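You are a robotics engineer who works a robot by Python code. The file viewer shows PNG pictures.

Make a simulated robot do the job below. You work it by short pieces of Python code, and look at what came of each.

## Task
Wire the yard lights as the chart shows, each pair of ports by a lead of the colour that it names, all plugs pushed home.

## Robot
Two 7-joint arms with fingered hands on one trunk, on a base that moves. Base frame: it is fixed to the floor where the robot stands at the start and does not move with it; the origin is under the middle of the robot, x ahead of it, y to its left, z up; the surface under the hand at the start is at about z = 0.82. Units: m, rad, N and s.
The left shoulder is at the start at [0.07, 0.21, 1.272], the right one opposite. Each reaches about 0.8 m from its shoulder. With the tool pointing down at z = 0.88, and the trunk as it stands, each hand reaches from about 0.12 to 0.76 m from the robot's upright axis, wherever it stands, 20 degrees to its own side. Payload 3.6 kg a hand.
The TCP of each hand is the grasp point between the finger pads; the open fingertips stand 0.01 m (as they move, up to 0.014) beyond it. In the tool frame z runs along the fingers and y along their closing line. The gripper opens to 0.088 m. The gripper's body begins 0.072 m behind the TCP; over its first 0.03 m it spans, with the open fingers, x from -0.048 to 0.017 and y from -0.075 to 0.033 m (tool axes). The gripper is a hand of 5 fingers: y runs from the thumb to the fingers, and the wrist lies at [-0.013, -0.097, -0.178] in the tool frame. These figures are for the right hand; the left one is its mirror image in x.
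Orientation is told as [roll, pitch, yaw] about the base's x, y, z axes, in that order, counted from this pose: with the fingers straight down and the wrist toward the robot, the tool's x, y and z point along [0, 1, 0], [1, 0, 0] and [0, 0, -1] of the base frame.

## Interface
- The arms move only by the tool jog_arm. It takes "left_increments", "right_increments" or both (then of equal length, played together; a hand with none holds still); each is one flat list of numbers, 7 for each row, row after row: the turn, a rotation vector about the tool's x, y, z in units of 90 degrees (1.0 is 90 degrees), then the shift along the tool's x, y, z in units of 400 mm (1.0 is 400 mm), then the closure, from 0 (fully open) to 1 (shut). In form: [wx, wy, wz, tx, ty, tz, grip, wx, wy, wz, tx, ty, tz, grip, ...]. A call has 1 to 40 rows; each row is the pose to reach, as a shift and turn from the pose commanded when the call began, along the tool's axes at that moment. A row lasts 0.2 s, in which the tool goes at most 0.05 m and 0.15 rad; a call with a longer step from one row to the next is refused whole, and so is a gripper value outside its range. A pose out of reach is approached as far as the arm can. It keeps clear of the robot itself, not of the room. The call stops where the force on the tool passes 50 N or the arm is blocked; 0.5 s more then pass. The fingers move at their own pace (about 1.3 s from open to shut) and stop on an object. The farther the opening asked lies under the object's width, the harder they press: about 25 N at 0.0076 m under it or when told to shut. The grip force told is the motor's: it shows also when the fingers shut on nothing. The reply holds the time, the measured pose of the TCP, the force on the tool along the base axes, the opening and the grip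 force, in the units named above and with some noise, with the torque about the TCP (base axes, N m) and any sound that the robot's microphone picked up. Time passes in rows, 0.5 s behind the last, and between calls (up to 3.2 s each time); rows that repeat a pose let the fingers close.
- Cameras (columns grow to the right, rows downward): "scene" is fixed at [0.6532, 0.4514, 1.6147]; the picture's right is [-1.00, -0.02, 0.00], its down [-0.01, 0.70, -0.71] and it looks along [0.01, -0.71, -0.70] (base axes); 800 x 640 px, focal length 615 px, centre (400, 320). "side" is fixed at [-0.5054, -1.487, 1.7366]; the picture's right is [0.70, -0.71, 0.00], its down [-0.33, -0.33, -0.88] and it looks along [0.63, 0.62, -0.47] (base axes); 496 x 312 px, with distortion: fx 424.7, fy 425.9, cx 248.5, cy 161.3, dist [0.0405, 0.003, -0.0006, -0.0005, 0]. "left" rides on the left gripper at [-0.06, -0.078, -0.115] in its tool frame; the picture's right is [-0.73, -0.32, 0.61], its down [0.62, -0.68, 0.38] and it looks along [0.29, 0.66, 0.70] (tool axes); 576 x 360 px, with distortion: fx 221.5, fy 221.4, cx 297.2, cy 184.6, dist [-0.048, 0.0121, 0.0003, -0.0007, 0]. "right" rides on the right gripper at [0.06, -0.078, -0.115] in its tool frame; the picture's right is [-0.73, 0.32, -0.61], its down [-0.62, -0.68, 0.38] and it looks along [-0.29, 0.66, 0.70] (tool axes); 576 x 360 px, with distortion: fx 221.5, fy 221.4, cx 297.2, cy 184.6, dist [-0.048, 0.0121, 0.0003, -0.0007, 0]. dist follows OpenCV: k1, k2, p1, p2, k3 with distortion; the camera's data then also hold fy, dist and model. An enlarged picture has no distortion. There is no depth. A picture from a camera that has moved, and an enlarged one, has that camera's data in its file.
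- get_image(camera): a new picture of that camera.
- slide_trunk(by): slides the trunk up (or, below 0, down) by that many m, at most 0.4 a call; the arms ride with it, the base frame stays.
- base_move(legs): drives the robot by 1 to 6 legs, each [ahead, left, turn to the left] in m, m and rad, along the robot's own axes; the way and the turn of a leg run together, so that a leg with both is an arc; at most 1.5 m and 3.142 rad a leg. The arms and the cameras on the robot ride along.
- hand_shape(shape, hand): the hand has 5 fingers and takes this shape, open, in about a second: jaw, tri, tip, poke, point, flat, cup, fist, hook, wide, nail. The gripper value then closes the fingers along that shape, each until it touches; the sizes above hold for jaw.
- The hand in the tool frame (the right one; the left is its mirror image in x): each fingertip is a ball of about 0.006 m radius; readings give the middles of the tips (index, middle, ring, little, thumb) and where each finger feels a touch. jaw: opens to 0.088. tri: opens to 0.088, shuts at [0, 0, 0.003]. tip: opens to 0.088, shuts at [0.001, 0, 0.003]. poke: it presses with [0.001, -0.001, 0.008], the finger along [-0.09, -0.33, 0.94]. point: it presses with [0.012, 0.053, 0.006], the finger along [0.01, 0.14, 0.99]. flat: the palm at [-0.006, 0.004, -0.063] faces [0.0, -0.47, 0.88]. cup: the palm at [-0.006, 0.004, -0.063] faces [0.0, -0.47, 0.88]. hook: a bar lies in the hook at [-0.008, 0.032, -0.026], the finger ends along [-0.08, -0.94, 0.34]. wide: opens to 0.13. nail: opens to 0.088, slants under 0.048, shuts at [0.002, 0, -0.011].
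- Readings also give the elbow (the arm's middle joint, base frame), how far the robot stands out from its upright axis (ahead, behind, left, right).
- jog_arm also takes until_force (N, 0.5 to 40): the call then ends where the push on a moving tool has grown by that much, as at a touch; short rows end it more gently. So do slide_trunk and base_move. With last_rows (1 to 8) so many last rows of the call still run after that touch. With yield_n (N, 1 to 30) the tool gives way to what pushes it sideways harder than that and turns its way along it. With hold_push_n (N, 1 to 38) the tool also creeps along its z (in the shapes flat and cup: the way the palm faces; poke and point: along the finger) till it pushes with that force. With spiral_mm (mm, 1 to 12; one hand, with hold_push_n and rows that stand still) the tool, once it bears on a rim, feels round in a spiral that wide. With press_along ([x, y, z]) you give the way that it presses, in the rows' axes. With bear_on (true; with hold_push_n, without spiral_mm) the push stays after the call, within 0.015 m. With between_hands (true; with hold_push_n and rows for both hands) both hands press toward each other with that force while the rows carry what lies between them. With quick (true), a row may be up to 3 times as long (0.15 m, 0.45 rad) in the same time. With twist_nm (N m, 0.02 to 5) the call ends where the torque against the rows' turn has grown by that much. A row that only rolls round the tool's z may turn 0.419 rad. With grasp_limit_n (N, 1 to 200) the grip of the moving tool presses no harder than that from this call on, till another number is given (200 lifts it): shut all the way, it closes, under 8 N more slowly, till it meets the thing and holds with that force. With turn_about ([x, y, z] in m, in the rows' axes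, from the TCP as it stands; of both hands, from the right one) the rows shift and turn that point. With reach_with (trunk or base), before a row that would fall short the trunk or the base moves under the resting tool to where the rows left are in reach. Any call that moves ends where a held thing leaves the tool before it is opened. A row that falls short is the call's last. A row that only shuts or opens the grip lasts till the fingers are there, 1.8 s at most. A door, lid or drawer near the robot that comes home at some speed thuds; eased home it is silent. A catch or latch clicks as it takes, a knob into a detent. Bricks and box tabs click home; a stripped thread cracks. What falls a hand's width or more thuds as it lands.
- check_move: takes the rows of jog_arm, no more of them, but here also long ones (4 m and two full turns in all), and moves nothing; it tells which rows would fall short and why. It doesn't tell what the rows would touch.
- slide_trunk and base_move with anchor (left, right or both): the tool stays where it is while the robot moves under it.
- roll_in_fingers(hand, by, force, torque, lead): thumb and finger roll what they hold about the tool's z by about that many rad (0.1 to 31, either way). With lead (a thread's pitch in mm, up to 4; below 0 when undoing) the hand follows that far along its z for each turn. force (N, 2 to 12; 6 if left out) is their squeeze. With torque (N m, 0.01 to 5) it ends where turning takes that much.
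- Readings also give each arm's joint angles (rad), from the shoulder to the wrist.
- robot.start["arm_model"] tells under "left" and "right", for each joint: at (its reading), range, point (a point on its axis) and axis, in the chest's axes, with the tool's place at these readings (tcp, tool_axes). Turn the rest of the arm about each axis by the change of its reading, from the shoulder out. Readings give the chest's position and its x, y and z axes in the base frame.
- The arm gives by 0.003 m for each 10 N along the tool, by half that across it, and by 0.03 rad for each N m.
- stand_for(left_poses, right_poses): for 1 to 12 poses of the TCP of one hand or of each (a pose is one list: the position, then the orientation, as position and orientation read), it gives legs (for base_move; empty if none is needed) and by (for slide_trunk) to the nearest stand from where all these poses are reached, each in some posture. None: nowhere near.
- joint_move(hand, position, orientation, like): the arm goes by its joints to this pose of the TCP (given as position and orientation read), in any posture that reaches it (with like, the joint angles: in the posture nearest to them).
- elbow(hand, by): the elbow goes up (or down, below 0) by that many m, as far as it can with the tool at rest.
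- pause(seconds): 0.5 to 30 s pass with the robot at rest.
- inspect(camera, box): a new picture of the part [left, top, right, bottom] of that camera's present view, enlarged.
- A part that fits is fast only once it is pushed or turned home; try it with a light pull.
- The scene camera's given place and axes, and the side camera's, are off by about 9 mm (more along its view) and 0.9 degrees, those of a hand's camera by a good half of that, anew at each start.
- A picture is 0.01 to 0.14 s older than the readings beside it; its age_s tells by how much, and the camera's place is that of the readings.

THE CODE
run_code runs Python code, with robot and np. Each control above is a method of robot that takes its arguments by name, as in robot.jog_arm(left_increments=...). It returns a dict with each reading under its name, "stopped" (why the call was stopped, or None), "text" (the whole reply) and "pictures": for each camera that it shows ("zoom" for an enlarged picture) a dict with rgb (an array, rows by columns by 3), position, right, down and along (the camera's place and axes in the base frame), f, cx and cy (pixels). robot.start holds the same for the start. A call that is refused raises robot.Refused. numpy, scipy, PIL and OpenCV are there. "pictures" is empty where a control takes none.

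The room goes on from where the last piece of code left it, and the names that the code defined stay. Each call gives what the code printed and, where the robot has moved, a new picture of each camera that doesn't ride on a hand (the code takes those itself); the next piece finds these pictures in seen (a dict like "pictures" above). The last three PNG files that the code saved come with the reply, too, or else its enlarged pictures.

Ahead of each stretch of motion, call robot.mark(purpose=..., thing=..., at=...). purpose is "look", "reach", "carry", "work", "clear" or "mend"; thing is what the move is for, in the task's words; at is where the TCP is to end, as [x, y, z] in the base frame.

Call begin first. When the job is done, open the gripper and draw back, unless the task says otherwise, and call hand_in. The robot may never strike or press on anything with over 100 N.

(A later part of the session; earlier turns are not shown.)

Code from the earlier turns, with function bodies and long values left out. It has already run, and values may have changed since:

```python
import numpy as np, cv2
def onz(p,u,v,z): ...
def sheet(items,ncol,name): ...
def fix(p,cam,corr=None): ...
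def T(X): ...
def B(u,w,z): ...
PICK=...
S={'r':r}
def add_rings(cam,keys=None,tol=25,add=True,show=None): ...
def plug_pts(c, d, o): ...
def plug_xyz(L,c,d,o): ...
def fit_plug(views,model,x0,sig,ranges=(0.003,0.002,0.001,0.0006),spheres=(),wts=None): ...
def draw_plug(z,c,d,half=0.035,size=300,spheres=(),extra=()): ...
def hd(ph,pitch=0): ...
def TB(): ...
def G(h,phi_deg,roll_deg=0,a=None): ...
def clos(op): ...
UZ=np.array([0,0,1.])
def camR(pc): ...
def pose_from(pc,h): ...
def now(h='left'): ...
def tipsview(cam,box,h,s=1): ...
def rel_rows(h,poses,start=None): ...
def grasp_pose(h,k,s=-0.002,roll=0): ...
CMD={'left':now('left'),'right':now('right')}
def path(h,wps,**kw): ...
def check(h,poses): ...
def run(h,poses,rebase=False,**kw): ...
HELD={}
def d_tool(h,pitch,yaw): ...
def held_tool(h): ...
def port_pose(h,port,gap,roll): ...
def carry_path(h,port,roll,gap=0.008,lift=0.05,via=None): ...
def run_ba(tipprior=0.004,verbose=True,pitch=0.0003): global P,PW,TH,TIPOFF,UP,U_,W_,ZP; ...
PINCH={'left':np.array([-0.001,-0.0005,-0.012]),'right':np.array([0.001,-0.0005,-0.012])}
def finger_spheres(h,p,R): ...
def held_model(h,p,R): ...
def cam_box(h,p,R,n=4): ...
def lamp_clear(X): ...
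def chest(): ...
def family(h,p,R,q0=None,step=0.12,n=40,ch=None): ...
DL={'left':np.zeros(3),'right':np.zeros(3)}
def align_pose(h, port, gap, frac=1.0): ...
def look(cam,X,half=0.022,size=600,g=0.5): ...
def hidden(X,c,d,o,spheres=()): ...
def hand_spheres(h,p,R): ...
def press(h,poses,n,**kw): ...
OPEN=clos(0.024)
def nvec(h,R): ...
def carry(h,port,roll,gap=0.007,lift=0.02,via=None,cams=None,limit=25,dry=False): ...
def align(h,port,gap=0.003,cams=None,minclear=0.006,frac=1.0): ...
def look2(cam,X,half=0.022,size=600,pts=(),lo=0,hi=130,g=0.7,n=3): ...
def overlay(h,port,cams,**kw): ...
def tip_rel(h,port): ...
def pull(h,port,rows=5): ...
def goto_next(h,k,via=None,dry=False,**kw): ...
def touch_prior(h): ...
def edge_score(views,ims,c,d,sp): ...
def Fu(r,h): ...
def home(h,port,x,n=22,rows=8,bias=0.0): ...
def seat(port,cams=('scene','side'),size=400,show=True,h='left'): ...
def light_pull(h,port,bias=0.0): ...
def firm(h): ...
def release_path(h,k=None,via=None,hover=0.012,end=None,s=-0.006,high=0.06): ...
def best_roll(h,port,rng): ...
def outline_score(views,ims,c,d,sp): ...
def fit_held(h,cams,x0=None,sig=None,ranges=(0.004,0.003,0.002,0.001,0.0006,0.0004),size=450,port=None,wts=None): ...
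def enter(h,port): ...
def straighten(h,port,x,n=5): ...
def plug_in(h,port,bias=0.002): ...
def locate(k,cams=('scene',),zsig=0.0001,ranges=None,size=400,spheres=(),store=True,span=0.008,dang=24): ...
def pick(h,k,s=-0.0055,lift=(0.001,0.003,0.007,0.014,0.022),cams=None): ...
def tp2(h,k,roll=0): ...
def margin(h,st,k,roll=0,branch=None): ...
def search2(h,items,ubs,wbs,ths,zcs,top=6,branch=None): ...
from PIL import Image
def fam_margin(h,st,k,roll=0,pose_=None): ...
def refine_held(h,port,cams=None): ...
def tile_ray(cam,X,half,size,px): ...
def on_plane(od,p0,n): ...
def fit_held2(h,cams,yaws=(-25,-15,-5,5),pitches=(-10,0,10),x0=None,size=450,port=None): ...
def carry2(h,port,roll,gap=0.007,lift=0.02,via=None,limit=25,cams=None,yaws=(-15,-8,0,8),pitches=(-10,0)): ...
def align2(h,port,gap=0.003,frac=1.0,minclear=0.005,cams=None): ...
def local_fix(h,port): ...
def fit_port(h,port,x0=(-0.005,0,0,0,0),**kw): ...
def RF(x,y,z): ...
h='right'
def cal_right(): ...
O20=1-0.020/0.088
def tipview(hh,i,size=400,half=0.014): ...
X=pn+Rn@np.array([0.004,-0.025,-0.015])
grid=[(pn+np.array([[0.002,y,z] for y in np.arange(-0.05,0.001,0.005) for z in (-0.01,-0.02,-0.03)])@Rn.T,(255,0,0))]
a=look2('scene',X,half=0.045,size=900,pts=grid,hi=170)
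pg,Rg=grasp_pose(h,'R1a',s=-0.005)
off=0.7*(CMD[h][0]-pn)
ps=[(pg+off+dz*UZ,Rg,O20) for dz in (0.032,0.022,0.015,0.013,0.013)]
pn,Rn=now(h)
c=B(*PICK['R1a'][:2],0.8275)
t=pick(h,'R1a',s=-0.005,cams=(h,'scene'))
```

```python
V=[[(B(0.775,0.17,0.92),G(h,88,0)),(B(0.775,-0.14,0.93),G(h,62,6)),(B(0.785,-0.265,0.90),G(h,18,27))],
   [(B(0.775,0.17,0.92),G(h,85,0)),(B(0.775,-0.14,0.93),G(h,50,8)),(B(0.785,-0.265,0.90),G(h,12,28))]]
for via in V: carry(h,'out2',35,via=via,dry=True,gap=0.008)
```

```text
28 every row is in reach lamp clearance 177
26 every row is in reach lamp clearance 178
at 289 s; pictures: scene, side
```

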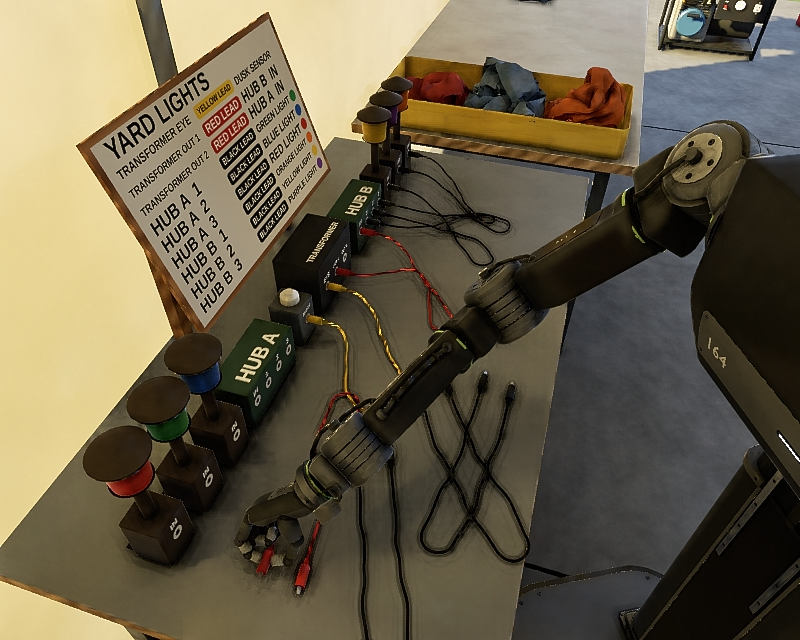

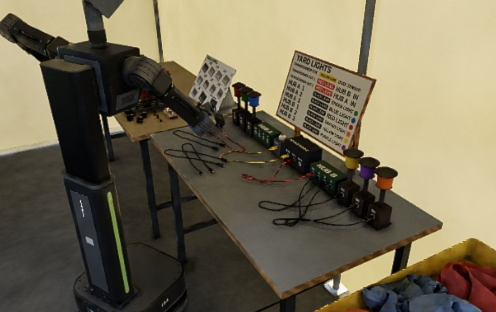

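```python
t=carry2(h,'out2',35,gap=0.008,lift=0.03,via=V[0],cams=(h,'scene','side'),yaws=(-8,0,8),pitches=(-10,0))
if t: sheet(t+[cv2.resize(x,(450,450)) for x in overlay(h,'out2',(h,'scene','side'),size=500)],3,'a.png')
```

```text
28 every row is in reach lamp clearance 178
t 295.4 stop None tcp(u,w,z) [ 0.8551 -0.2734  0.8598] F [ 0.2  0.3 -0.4] open 0.0066 grip 11.1 q [0.283, 1.388, -0.883, 1.169, 1.347, -0.627, 2.276]
   right_touch: [[0.0026, 0.0041, -0.0115], -, -, -, [0.0023, -0.0081, -0.0121]] | right joints allow a turn about the tool's z of: [0.873, -0.524]
   now [ 0.855  -0.2723  0.8583] now-cmd mm [-1.  -1.   3.1] deg [-0.15 -0.38 -0.09]
[0.003, 0.0076, -0.0108] [0.0038, -0.0124, -0.0121]
rings {'out1': 20, 'out2': 48, 'BIN': 18} DL mm [0.  0.6 1.4] res 0.11
[(5.77, -9.0, 5.0), (5.77, -9.0, 5.0), (4.67, -3.0, 8.0), (4.66, -3.0, 8.0), (3.95, -11.0, -5.0)]
held [ 5.1 -2.4  3.9] [-8.7  4.7] tip [-9.6 -4.7  5.6] dir [ 0.99  -0.138 -0.   ]
at 295 s; pictures: scene, side, a.png
```

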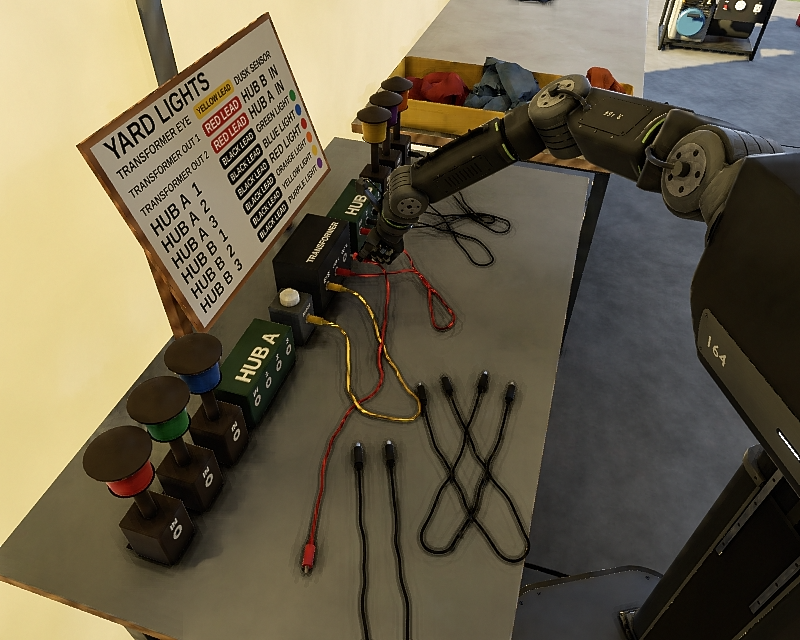

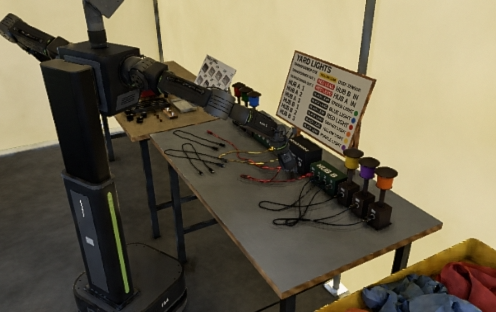

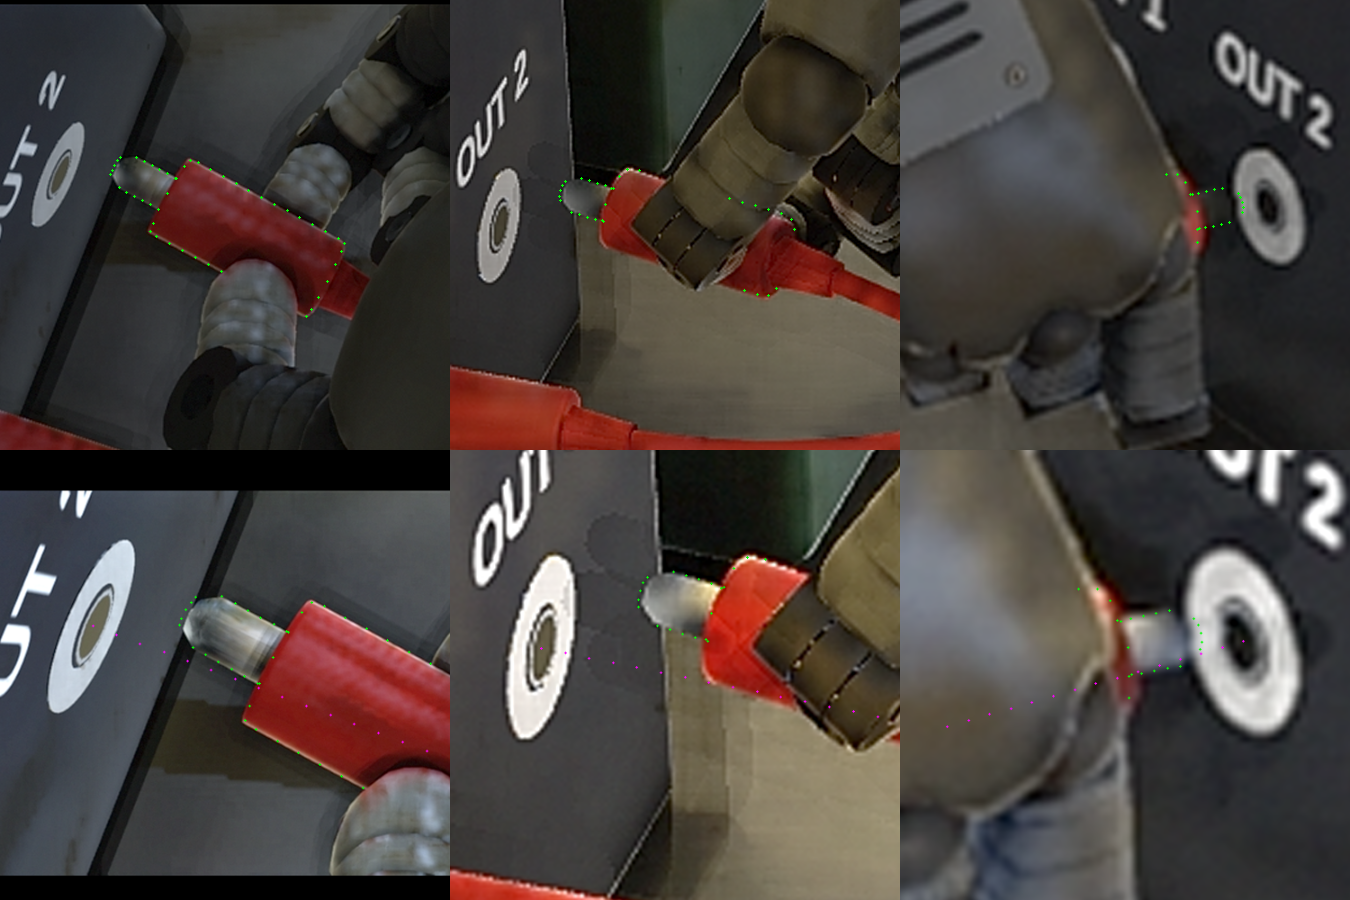

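```python
CAM3=('right','scene','side')
sheet(align2(h,'out2',frac=0.85,cams=CAM3),3,'a.png')
```

```text
frac 0.85 clear 223 4
t 296.4 stop None tcp(u,w,z) [ 0.861  -0.2706  0.8528] F [0.4 0.  0. ] open 0.007 grip 11.4 q [0.29, 1.346, -0.862, 1.087, 1.452, -0.604, 2.026]
   left_mean force: [0.27, 0.15, -0.05] | right_mean force: [-0.19, -0.3, -0.03] | right_touch: [[0.0026, 0.0041, -0.011], -, -, -, [0.004, -0.0077, -0.0128]] | right joints allow a turn about the tool's z of: [0.698, -0.524]
   now [ 0.86   -0.2711  0.8523] now-cmd mm [-1.6 -1.4  2.6] deg [ 0.01 -0.48 -0.17]
rings {'eye': 17, 'out1': 20, 'out2': 48, 'BIN': 18} DL mm [0.  1.5 1. ] res 0.14
[(5.45, -10.0, 5.0), (5.45, -10.0, 5.0), (5.45, -10.0, 5.0), (5.44, -10.0, 5.0), (5.44, -10.0, 5.0)]
held [ 5.5 -2.2  3.7] [-10.1   4.9] tip [-3.3  0.1 -0.4] dir [ 0.999 -0.039  0.019]
at 296 s; pictures: scene, side, a.png
```

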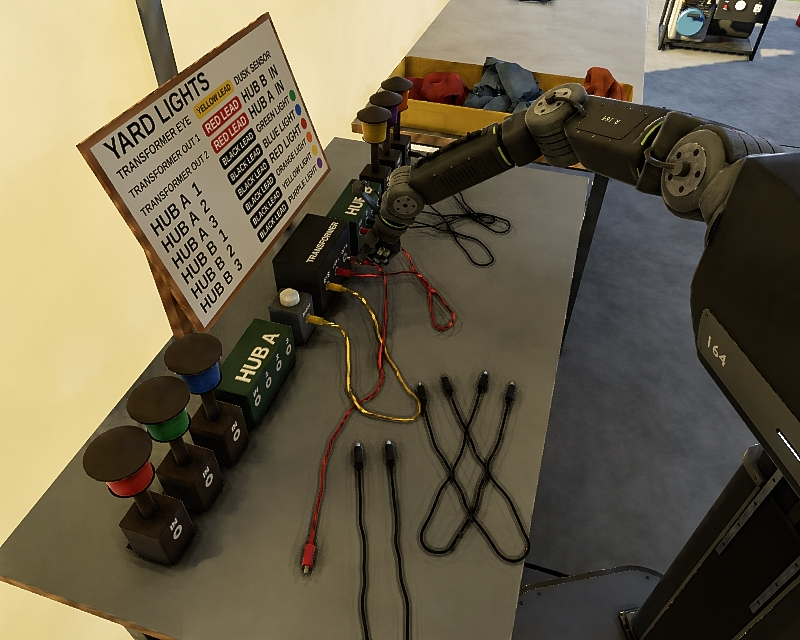

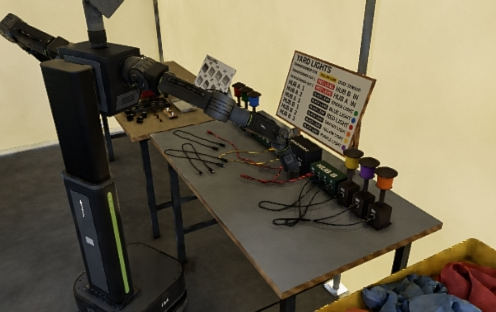

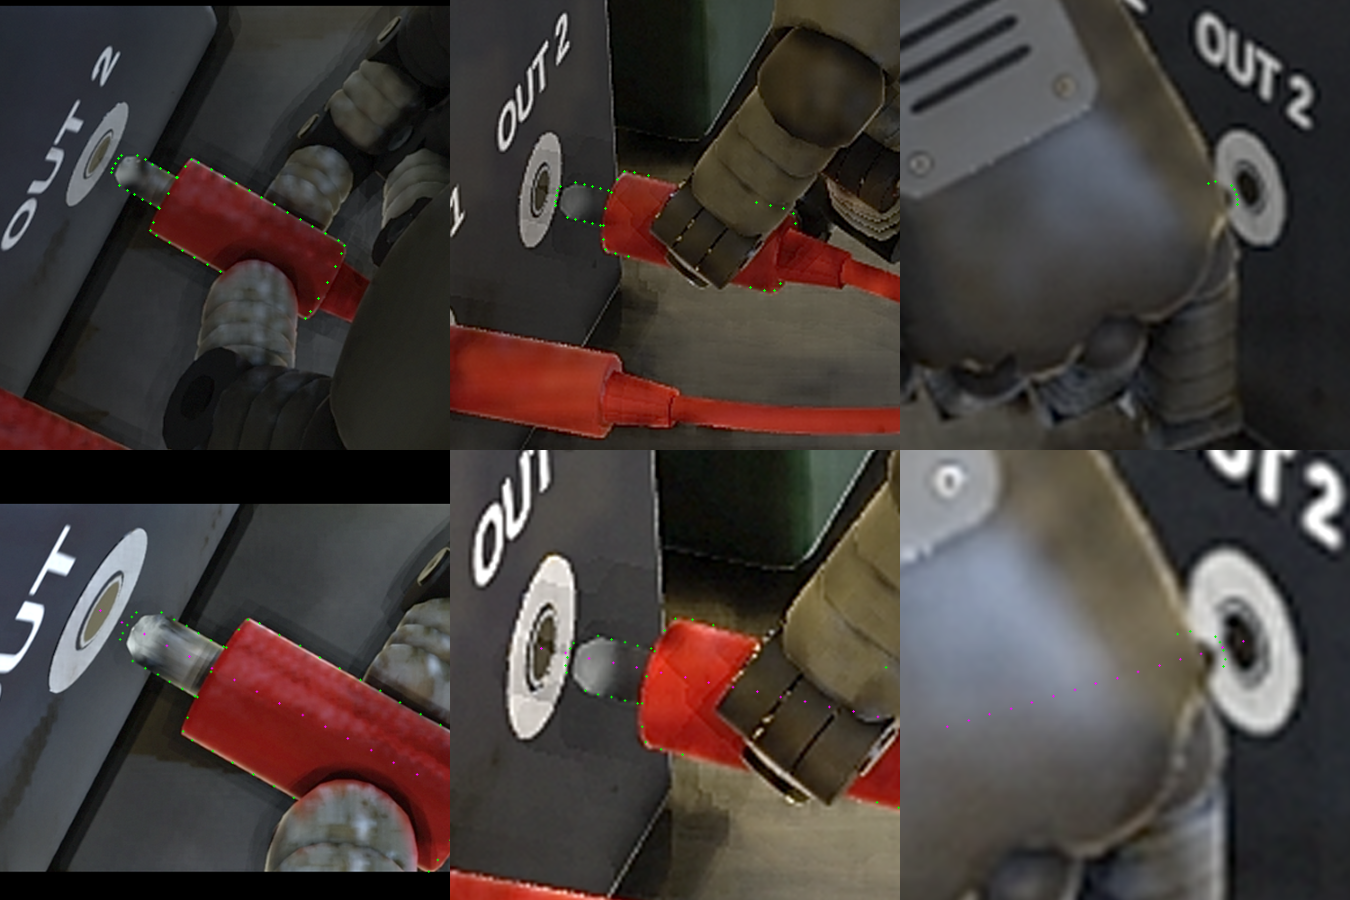

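```python
plug_in(h,'out2')
```

```text
t 298.2 stop stopped in row 6 (right hand): the force on the tool changed by as much as was asked; the commanded pose now lies on the row's line, as far along as the tool got tcp(u,w,z) [ 0.8688 -0.2714  0.8535] F [-1.3 -1.4 -0.7] open 0.0061 grip 20.2 q [0.318, 1.319, -0.848, 1.042, 1.454, -0.63, 1.988]
   right_touch: [[0.003, 0.0045, -0.0116], -, -, -, [0.0027, -0.0082, -0.0112]] | right joints allow a turn about the tool's z of: [0.698, -1.745] | stopped in row 6 (right hand): the force on the tool changed by as much as was asked; the commanded pose now lies on the row's line, as far along as the tool got
   now [ 0.8704 -0.2713  0.8536] now-cmd mm [-4.2 -0.9  2.2] deg [ 0.07 -0.6  -0.3 ]
rings {'out1': 20, 'out2': 22, 'BIN': 18} DL mm [-2.1  0.9  1.3] res 0.16
scan -5.7 gap,w,z mm [-5.86 -0.04  0.1 ] yaw,pitch [ 0.5 -0.6] body centre rel mm [-19.4  -0.2   0.3]
t 300.1 stop None tcp(u,w,z) [ 0.8773 -0.2718  0.8548] F [-15.1  -2.5  -3.5] open 0.0061 grip 24.7 q [0.372, 1.271, -0.834, 0.967, 1.443, -0.677, 1.932]
   left_mean force: [0.03, 0.0, -0.14] | right_mean force: [-11.71, 0.94, -2.33] | right_touch: [[0.0043, 0.0061, -0.01], -, -, -, [0.0011, -0.0069, -0.0125]] | right joints allow a turn about the tool's z of: [0.524, -1.571] | heard: snap
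   now [ 0.8775 -0.27    0.856 ] now-cmd mm [ 7.1 -0.4  1.5] deg [-0.16  0.34  0.  ]
rings {'out1': 19, 'out2': 22, 'BIN': 17} DL mm [-0.9 -0.1 -0.6] res 0.07
scan 0.0 gap,w,z mm [-0.4  -0.1   0.11] yaw,pitch [ 0.4 -0.5] body centre rel mm [-13.9  -0.2   0.2]
t 301.1 stop None tcp(u,w,z) [ 0.8754 -0.2701  0.8555] F [-2.7 -2.   1. ] open 0.0059 grip 24.8 q [0.349, 1.288, -0.834, 0.995, 1.447, -0.66, 1.951]
   right_touch: [[0.0038, 0.0046, -0.0111], -, -, -, [0.0032, -0.0079, -0.0123]] | right joints allow a turn about the tool's z of: [0.524, -1.571]
   now [ 0.876  -0.2704  0.8543] now-cmd mm [ 5.7  0.3 -0.6] deg [ 0.11 -0.23  0.19]
t 302.3 stop None tcp(u,w,z) [ 0.8748 -0.2702  0.8551] F [ 0.1 -1.1 -0.5] open 0.007 grip 11.2 q [0.344, 1.293, -0.834, 1.004, 1.449, -0.658, 1.955]
   right_touch: [[0.0035, 0.0056, -0.0106], -, -, -, [0.0029, -0.0076, -0.0125]] | right joints allow a turn about the tool's z of: [0.524, -1.745]
   now [ 0.8746 -0.2702  0.8548] now-cmd mm [0.7 0.1 0.5] deg [ 0.03  0.09 -0.08]
rings {'out1': 20, 'out2': 21, 'BIN': 18} DL mm [-0.3  0.4  0. ] res 0.11
scan -0.4 gap,w,z mm [-0.52  0.01  0.13] yaw,pitch [-1.2 -0.5] body centre rel mm [-14.    0.3   0.2]
OK
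at 302 s; pictures: scene, side, a.png
```

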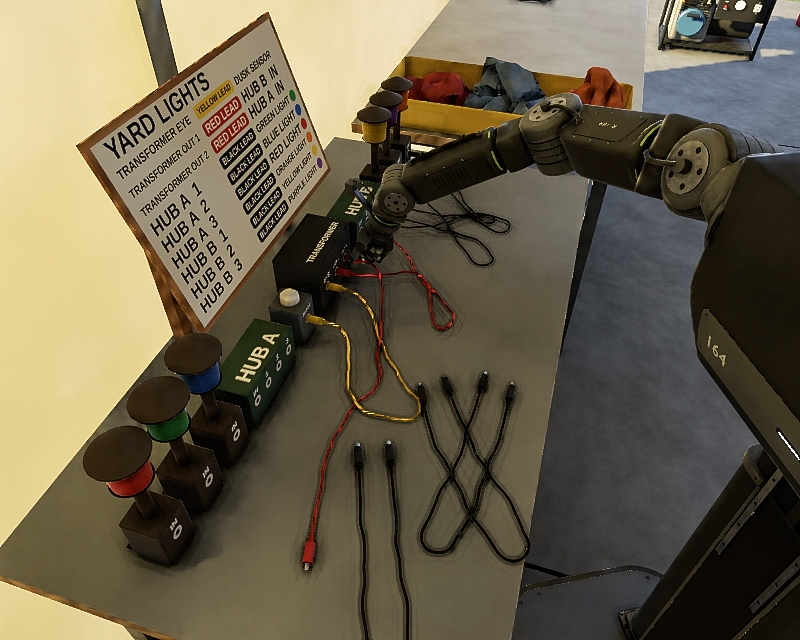

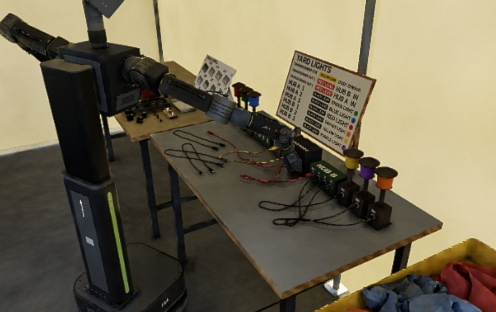

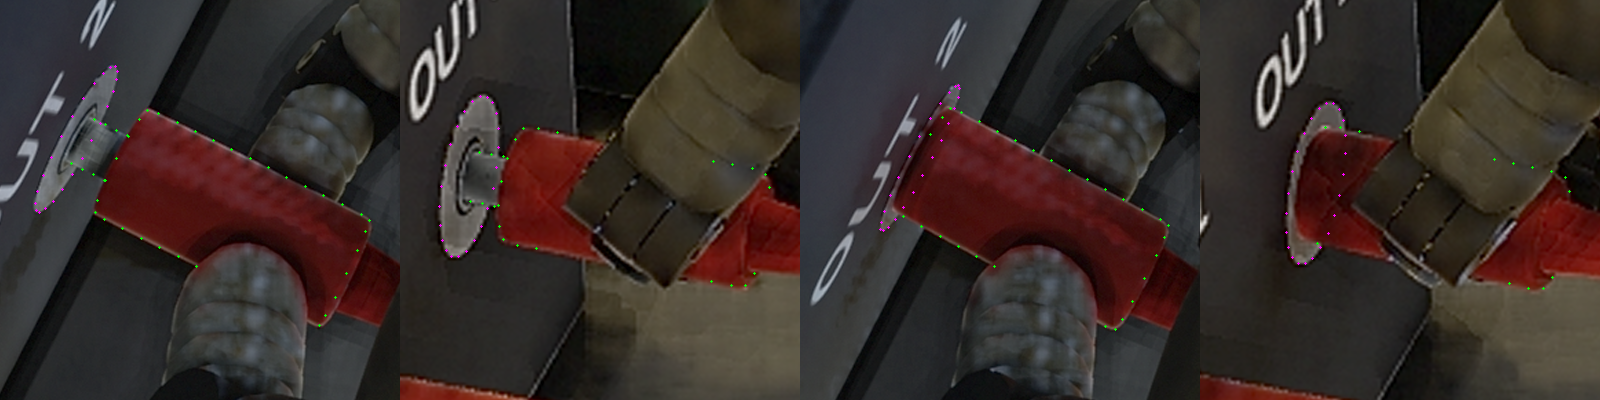

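```python
X=T(onz(fix(seen['scene'],'scene'),309.5,553,0.8275)); print(X)
PICK['R1b']=(X[0],X[1],98,0.8275)
sheet(locate('R1b',('scene','side'),dang=12,span=0.004),2,'a.png')
V=[[(B(0.77,-0.22,0.94),G(h,25,22),OPEN),(B(0.74,0.08,0.94),G(h,75,0),OPEN)],[(B(0.77,-0.22,0.94),G(h,30,15),OPEN),(B(0.74,0.08,0.94),G(h,80,0),OPEN)]]
for via in V: goto_next(h,'R1b',via=via,dry=True,s=-0.005)
```

```text
[0.72617281 0.2875983  0.8275    ]
R1b ('scene', 'side') [0.7267 0.2883 0.8275] 105.0 score 4.09
24 every row is in reach lamp clearance [224. 224. 224. 223. 233.] 217
25 every row is in reach lamp clearance [224. 224. 224. 223. 233.] 217
at 302 s; pictures: scene, side, a.png
```

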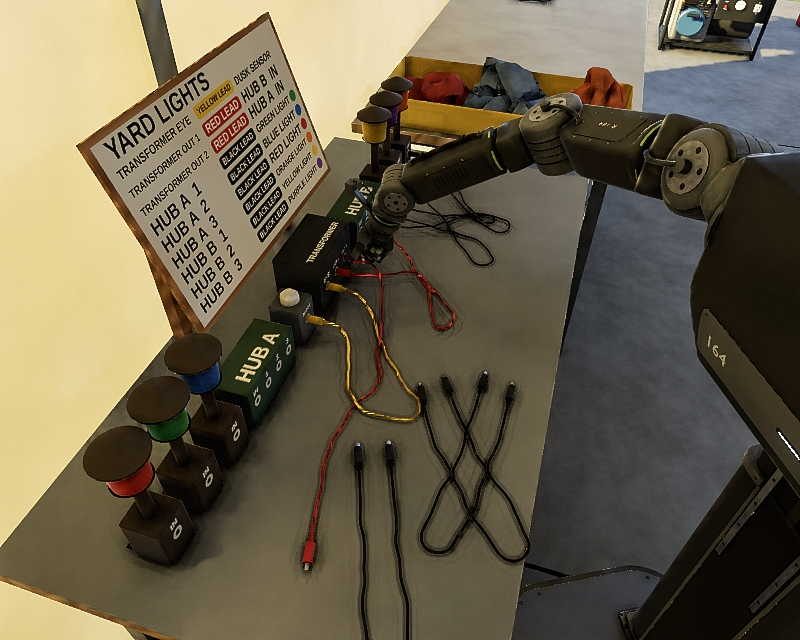

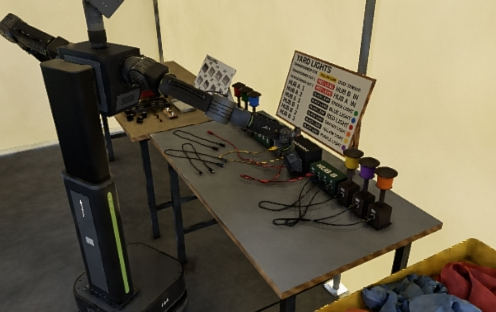

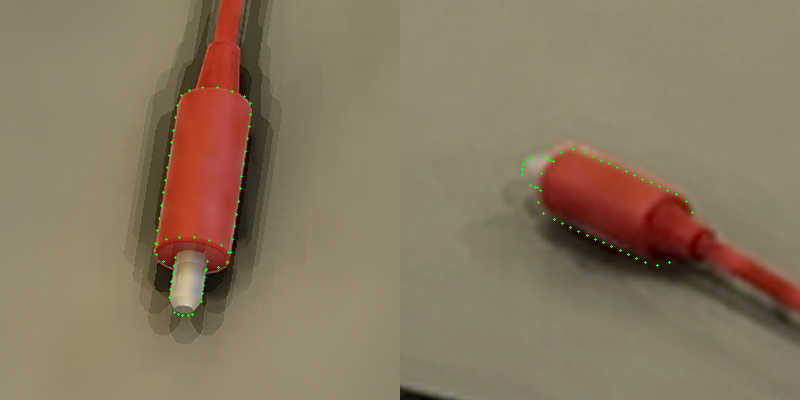

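```python
t=goto_next(h,'R1b',via=V[0],s=-0.005,hover=0.014)
if t:
    DL[h]=np.zeros(3); pn,Rn=now(h)
    t+=locate('R1b',(h,'scene'),size=450,spheres=finger_spheres(h,pn,Rn),dang=0,span=0.0,store=False)
    t+=[cv2.resize(x,(450,450)) for x in seat('out2')]
    sheet(t,3,'a.png')
```

```text
24 every row is in reach lamp clearance [224. 224. 224. 223. 233.] 217
t 308.4 stop None tcp(u,w,z) [0.7258 0.2883 0.8281] F [-0.2  0.2 -0.8] open 0.025 grip 0.1 q [0.672, 0.618, -1.234, 1.466, 0.286, -0.576, 1.641]
   right joints allow a turn about the tool's z of: [2.094, -1.745]
   now [0.7257 0.2886 0.8282] now-cmd mm [-2.   0.2 -4.3] deg [-0.12  0.62  0.16]
R1b ('right',) [0.7273 0.2874 0.8275] 105.0 score 2.0
R1b ('right', 'scene') [0.7267 0.2882 0.828 ] 104.9 score 4.08
out2 gap,w,z mm [-0.55  0.11  0.04] yaw,pitch [-0.8 -0.1]
at 308 s; pictures: scene, side, a.png
```

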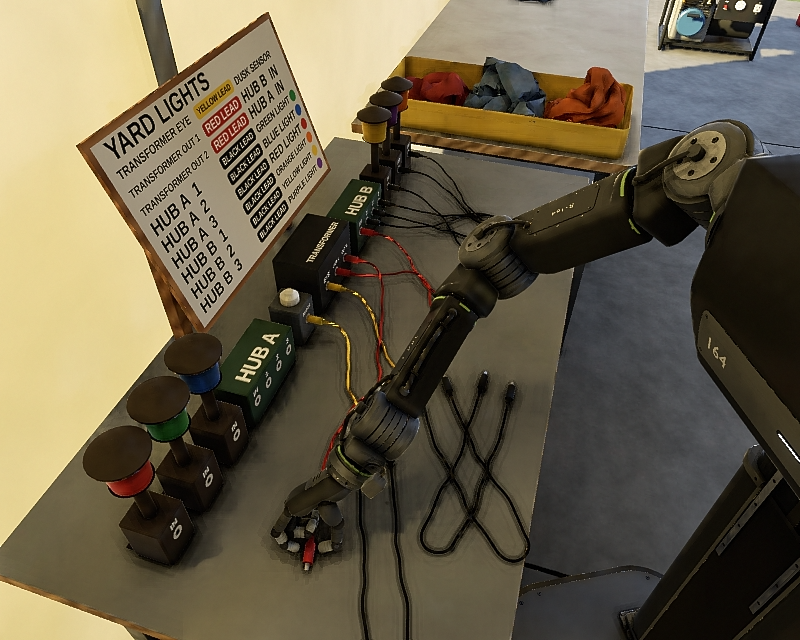

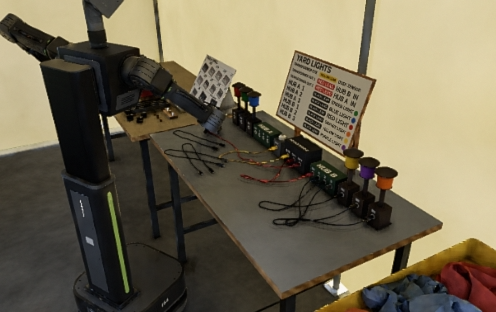

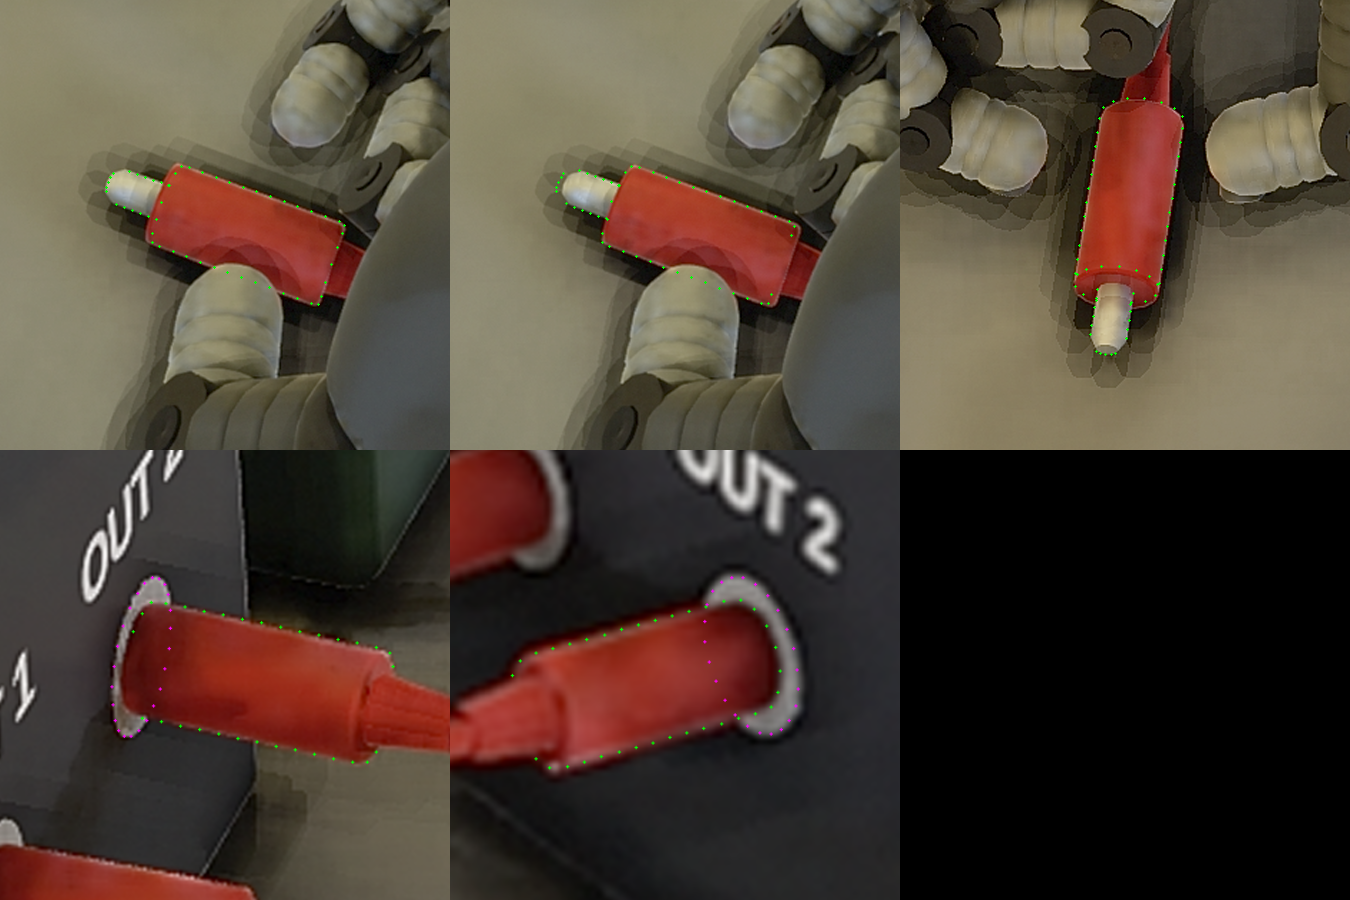

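```python
t=pick(h,'R1b',s=-0.0045,cams=(h,'scene'))
if t:
    sheet(t,2,'a.png'); x=HELD[h]; HELD[h]=np.array([x[0]+0.0003,x[1]-0.0005,x[2]+0.001,np.radians(-8),np.radians(1)])
    best_roll(h,'AIN',[25,30,35,40,46])
    for ro in (40,46):
      for via in ([(B(0.76,0.18,0.88),G(h,60,10))],[(B(0.76,0.16,0.88),G(h,40,15))],[(B(0.76,0.16,0.88),G(h,50,30))]):
        print(ro,end=' '); carry(h,'AIN',ro,via=via,dry=True,gap=0.008)
```

```text
t 310.4 stop stopped in row 8 (right hand): the force on the tool changed by as much as was asked; the commanded pose now lies on the row's line, as far along as the tool got tcp(u,w,z) [0.7285 0.286  0.8178] F [1.4 0.2 1. ] open 0.025 grip 0.1 q [0.658, 0.604, -1.23, 1.426, 0.276, -0.545, 1.634]
   right_touch: [-, [-0.01, 0.0012, -0.0197], -, -, -] | right joints allow a turn about the tool's z of: [2.094, -1.571] | stopped in row 8 (right hand): the force on the tool changed by as much as was asked; the commanded pose now lies on the row's line, as far along as the tool got
   now [0.7279 0.2861 0.8166] now-cmd mm [-1.6 -1.8  2.1] deg [-0.19  0.61  0.11]
touch height -1.9
t 311.7 stop None tcp(u,w,z) [0.7279 0.2858 0.8155] F [0.5 0.2 1.3] open 0.01 grip 6.4 q [0.656, 0.602, -1.23, 1.419, 0.276, -0.541, 1.634]
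   left_mean force: [0.29, -0.4, 0.18] | right_mean force: [0.32, -0.17, 1.98] | right_touch: [[0.002, 0.0064, -0.0099], -, -, -, [0.0022, -0.0089, -0.0122]] | right joints allow a turn about the tool's z of: [2.094, -1.571]
   now [0.7286 0.2863 0.8149] now-cmd mm [ 0.7  0.2 -0.5] deg [-0.04 -0.05 -0.  ]
t 313.3 stop None tcp(u,w,z) [0.7268 0.2877 0.839 ] F [ 0.2 -0.5  0. ] open 0.0089 grip 2.9 q [0.677, 0.632, -1.222, 1.499, 0.305, -0.602, 1.623]
   right_touch: [[0.0034, 0.0042, -0.0112], -, -, -, [0.0019, -0.0076, -0.0121]] | right joints allow a turn about the tool's z of: [2.269, -1.745]
   now [0.7268 0.2881 0.8374] now-cmd mm [-1.1  1.9  0. ] deg [-0.03 -0.05  0.04]
touch prior [-1.7  1.7 -8.4]
starts [(3.41, -5), (3.93, -1), (3.95, 0), (3.93, 0), (3.55, 4)]
held s,y,n mm [ 4.6 -2.2  3.1] pitch,yaw [-5.7 -0.4] tip [0.7183 0.3109 0.8528] dir [-0.266  0.959  0.099]
{25: 12.0, 30: 22.0, 35: 34.0, 40: 47.0, 46: 63.0}
40 20 every row is in reach lamp clearance 47
40 20 every row is in reach lamp clearance 47
40 20 every row is in reach lamp clearance 47
46 20 every row is in reach lamp clearance 62
46 21 every row is in reach lamp clearance 62
46 20 every row is in reach lamp clearance 62
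at 313 s; pictures: scene, side, a.png
```

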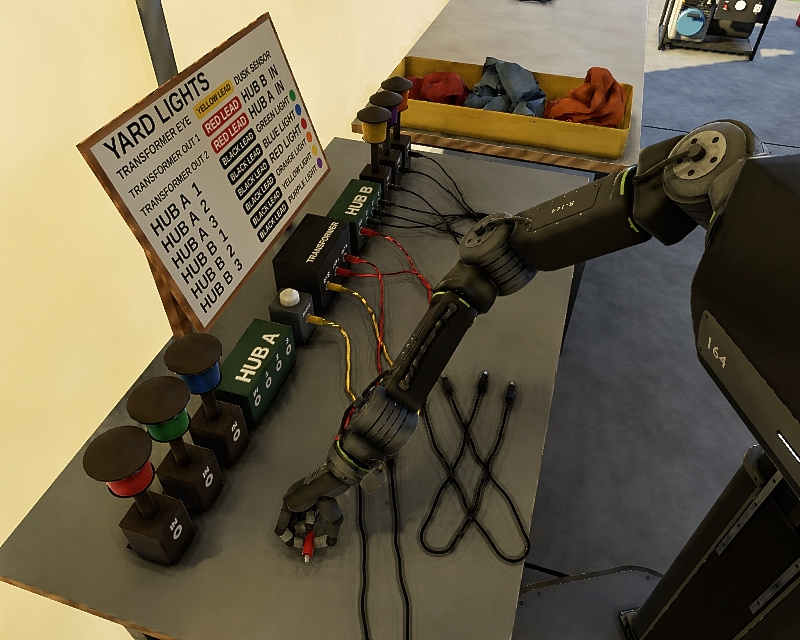

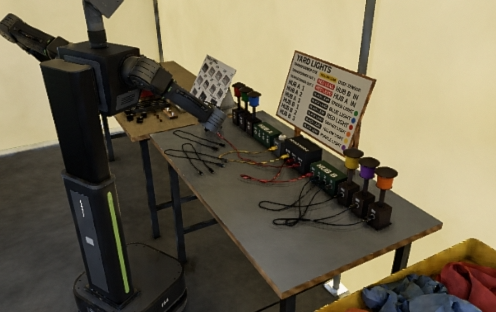

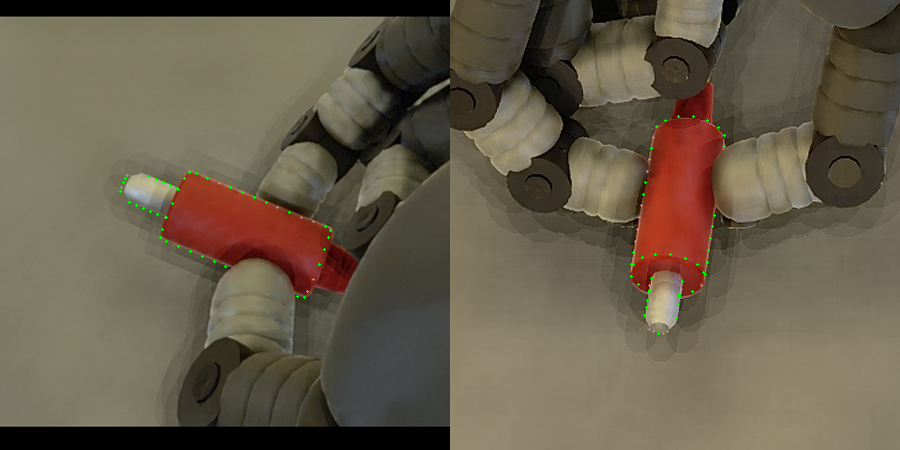

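```python
via=[(B(0.752,0.17,0.868),G(h,78,5)),(B(0.785,0.105,0.872),G(h,32,25))]
carry(h,'AIN',40,via=via,dry=True,gap=0.008,lift=0.01)
t=carry2(h,'AIN',40,gap=0.008,lift=0.01,via=via,cams=CAM3,yaws=(-8,0,8),pitches=(-12,-3))
if t: sheet(t+[cv2.resize(x,(450,450)) for x in overlay(h,'AIN',CAM3,size=500)],3,'a.png')
```

```text
20 every row is in reach lamp clearance 47
20 every row is in reach lamp clearance 47
t 317.6 stop None tcp(u,w,z) [0.8549 0.109  0.8566] F [-0.1 -0.1  0.3] open 0.0058 grip 11.5 q [0.52, 0.627, -0.604, 1.381, 0.506, -1.311, 2.71]
   right_touch: [[0.0071, 0.0027, -0.0106], -, -, -, [0.0041, -0.0078, -0.0113]] | right joints allow a turn about the tool's z of: [0.698, -2.094]
   now [0.855  0.1093 0.8556] now-cmd mm [-0.7  1.7  1.4] deg [-0.08 -0.39 -0.1 ]
[0.0079, 0.0068, -0.0096] [0.0023, -0.0122, -0.0114]
rings {'blue': 48, 'AIN': 48, 'A1': 48, 'A2': 48} DL mm [-0.1  1.1  1.3] res 0.12
[(4.77, -2.0, -22.0), (4.46, -11.0, -15.0), (3.71, -9.0, -9.0), (3.57, 2.0, -5.0), (3.16, -6.0, -0.0)]
held [ 6.4 -0.6  3.1] [ -1.8 -22.1] tip [-10.1  12.5   5.9] dir [0.914 0.364 0.181]
at 318 s; pictures: scene, side, a.png
```

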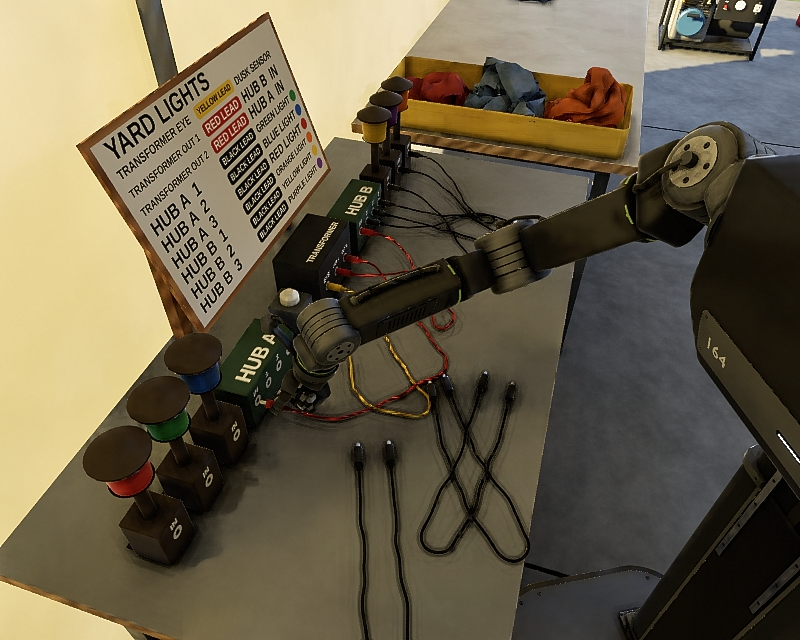

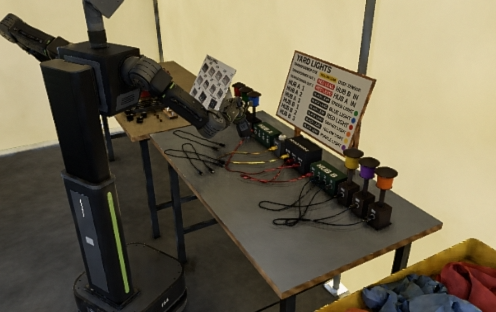

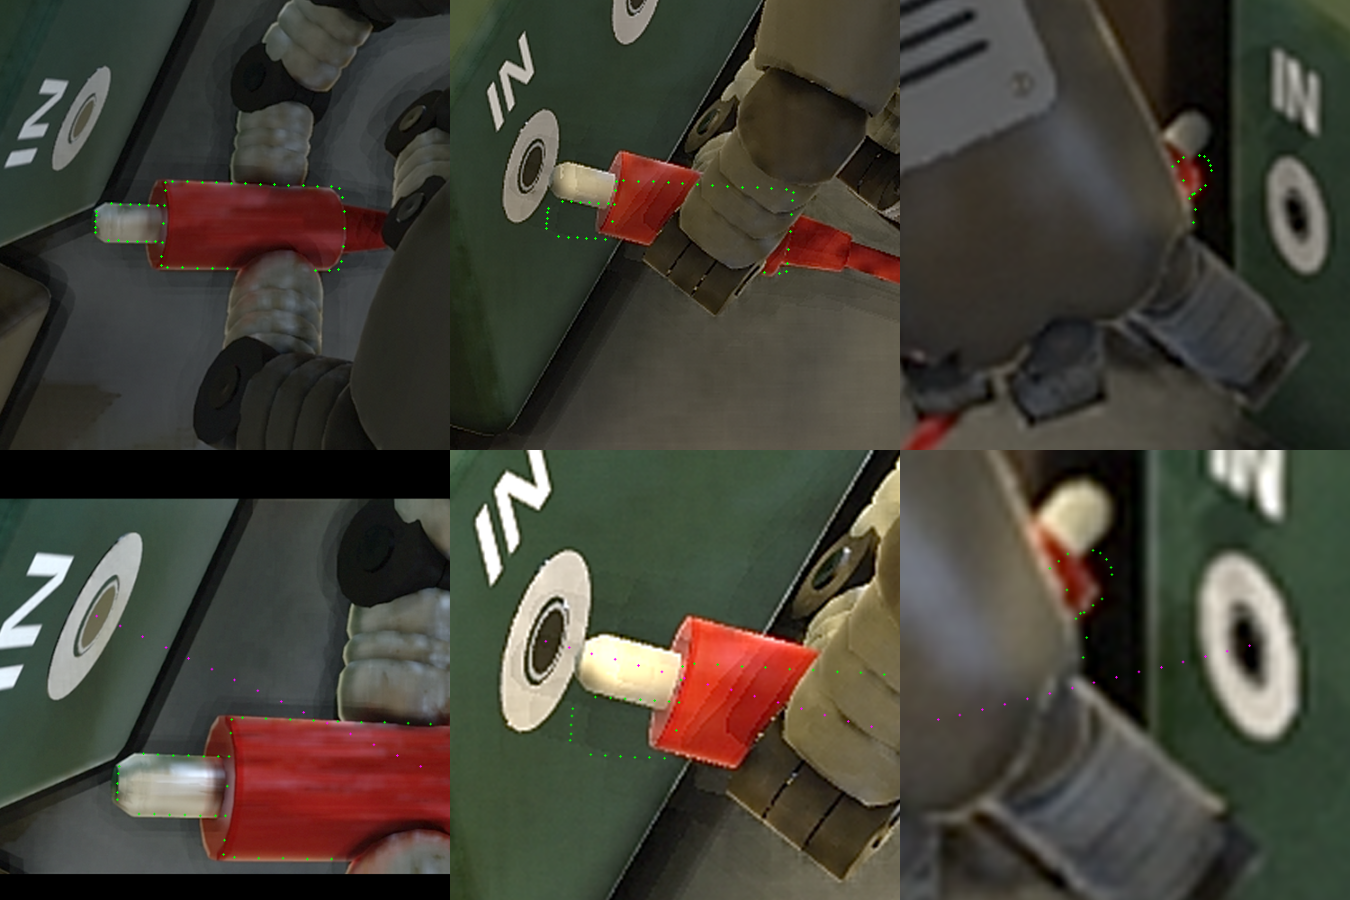

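```python
t=fit_held2(h,CAM3,yaws=(-40,-32,-24),pitches=(-28,-18,-8),x0=[0.0064,0,0,0,0],port='AIN')
pn,Rn=now(h)
t+=[look2(c,pn+Rn@np.array([0,0.005,-0.025]),half=0.06,size=450,hi=160,n=2) for c in ('scene','side')]+[cv2.resize(np.asarray(robot.get_image(camera=h)['pictures'][h]['rgb'])[40:340,180:480],(450,450))]
sheet(t,3,'a.png'); print(S['r']['text'][S['r']['text'].find('right_position'):])
```

```text
rings {'blue': 48, 'AIN': 48, 'A1': 48, 'A2': 48} DL mm [-0.1  1.1  1.3] res 0.13
[(6.04, -14.0, -28.0), (6.03, -16.0, -29.0), (6.02, -16.0, -28.0), (6.0, -16.0, -29.0), (5.98, -16.0, -29.0)]
held [ 7.2 -1.6  4.4] [-13.8 -28.1] tip [-10.7  11.1  14. ] dir [0.867 0.313 0.387]
right_position: [0.8516, -0.1324, 0.8566]
right_orientation: [0.458, 0.696, -1.826]
right_wrist_force: [-0.1, -0.1, 0.3]
right_moment: [-0.02, 0.0, 0.0]
right_opening: 0.0058
right_grip_force: 11.5
right_shape: nail
right_fingertips: [[0.0079, 0.0068, -0.0096], [-0.0074, -0.002, -0.0489], [-0.0204, -0.0025, -0.0543], [-0.0309, -0.0052, -0.0592], [0.0023, -0.0122, -0.0114]]
right_touch: [[0.0071, 0.0027, -0.0106], -, -, -, [0.0041, -0.0078, -0.0113]]
right_joint angles: [0.52, 0.627, -0.604, 1.381, 0.506, -1.311, 2.71]
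right_elbow: [0.498, -0.2703, 1.064]
right joints allow a turn about the tool's z of: [0.698, -2.094]
trunk travel left (down, up): [-0.812, 0.128]
robot x, y, heading: [0.2109, 0.0545, 0.21]
stands out: [0.605, 0.267, 0.563, 0.452]
chest position: [0.2089, 0.0525, 1.2754]
chest axes: [[0.9779, 0.2093, -0.0017], [-0.2093, 0.9779, -0.0006], [0.0015, 0.0009, 1.0]]
at 318 s; pictures: a.png
```

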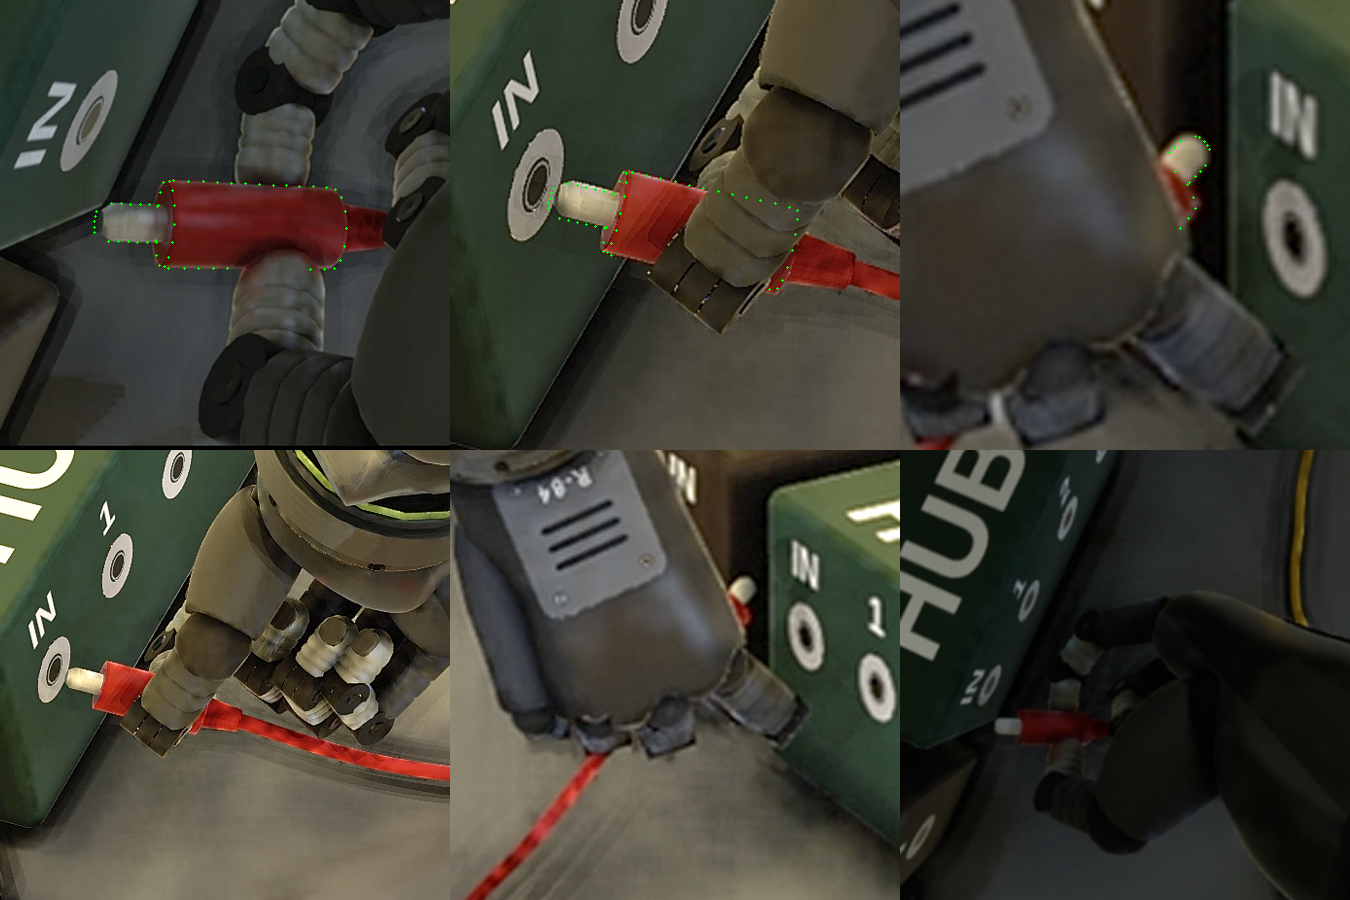

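```python
p,R=CMD[h]
robot.mark(purpose='mend',thing='plug of the red lead turned in the pinch',at=list(p))
r=run(h,[(p,R,1.0)]*3,grasp_limit_n=4); print(r[h+'_fingertips'])
t=fit_held2(h,CAM3,yaws=(-28,-18,-8,2),pitches=(-16,-6),x0=[0.0058,0,0,0,0],port='AIN')
sheet(t,3,'a.png')
```

```text
t 318.9 stop None tcp(u,w,z) [0.8566 0.1082 0.8559] F [-0.8  0.6  0.5] open 0.0064 grip 3.0 q [0.518, 0.627, -0.604, 1.379, 0.506, -1.309, 2.709]
   left_mean force: [-0.09, 0.1, 0.06] | right_mean force: [-0.06, -0.16, -0.17] | right_touch: [[0.0033, 0.0043, -0.0097], -, -, -, [0.0031, -0.0082, -0.011]] | right joints allow a turn about the tool's z of: [0.698, -2.094]
   now [0.855  0.1089 0.8553] now-cmd mm [-0.7  1.4  1.1] deg [-0.1  -0.39 -0.1 ]
[[0.0037, 0.0079, -0.0101], [-0.0073, -0.0027, -0.0453], [-0.0205, -0.0047, -0.0524], [-0.0309, -0.0063, -0.0574], [0.0032, -0.0127, -0.011]]
rings {'blue': 48, 'AIN': 48, 'A1': 48, 'A2': 48} DL mm [-0.2  1.   1.3] res 0.12
[(6.18, -9.0, -2.0), (6.17, -9.0, -2.0), (6.14, -9.0, -2.0), (6.1, -9.0, -2.0), (4.31, -13.0, -13.0)]
held [ 5.4 -2.3  2.9] [-9.1 -1.6] tip [-8.6  3.4  2.7] dir [0.998 0.021 0.051]
at 319 s; pictures: scene, side, a.png
```

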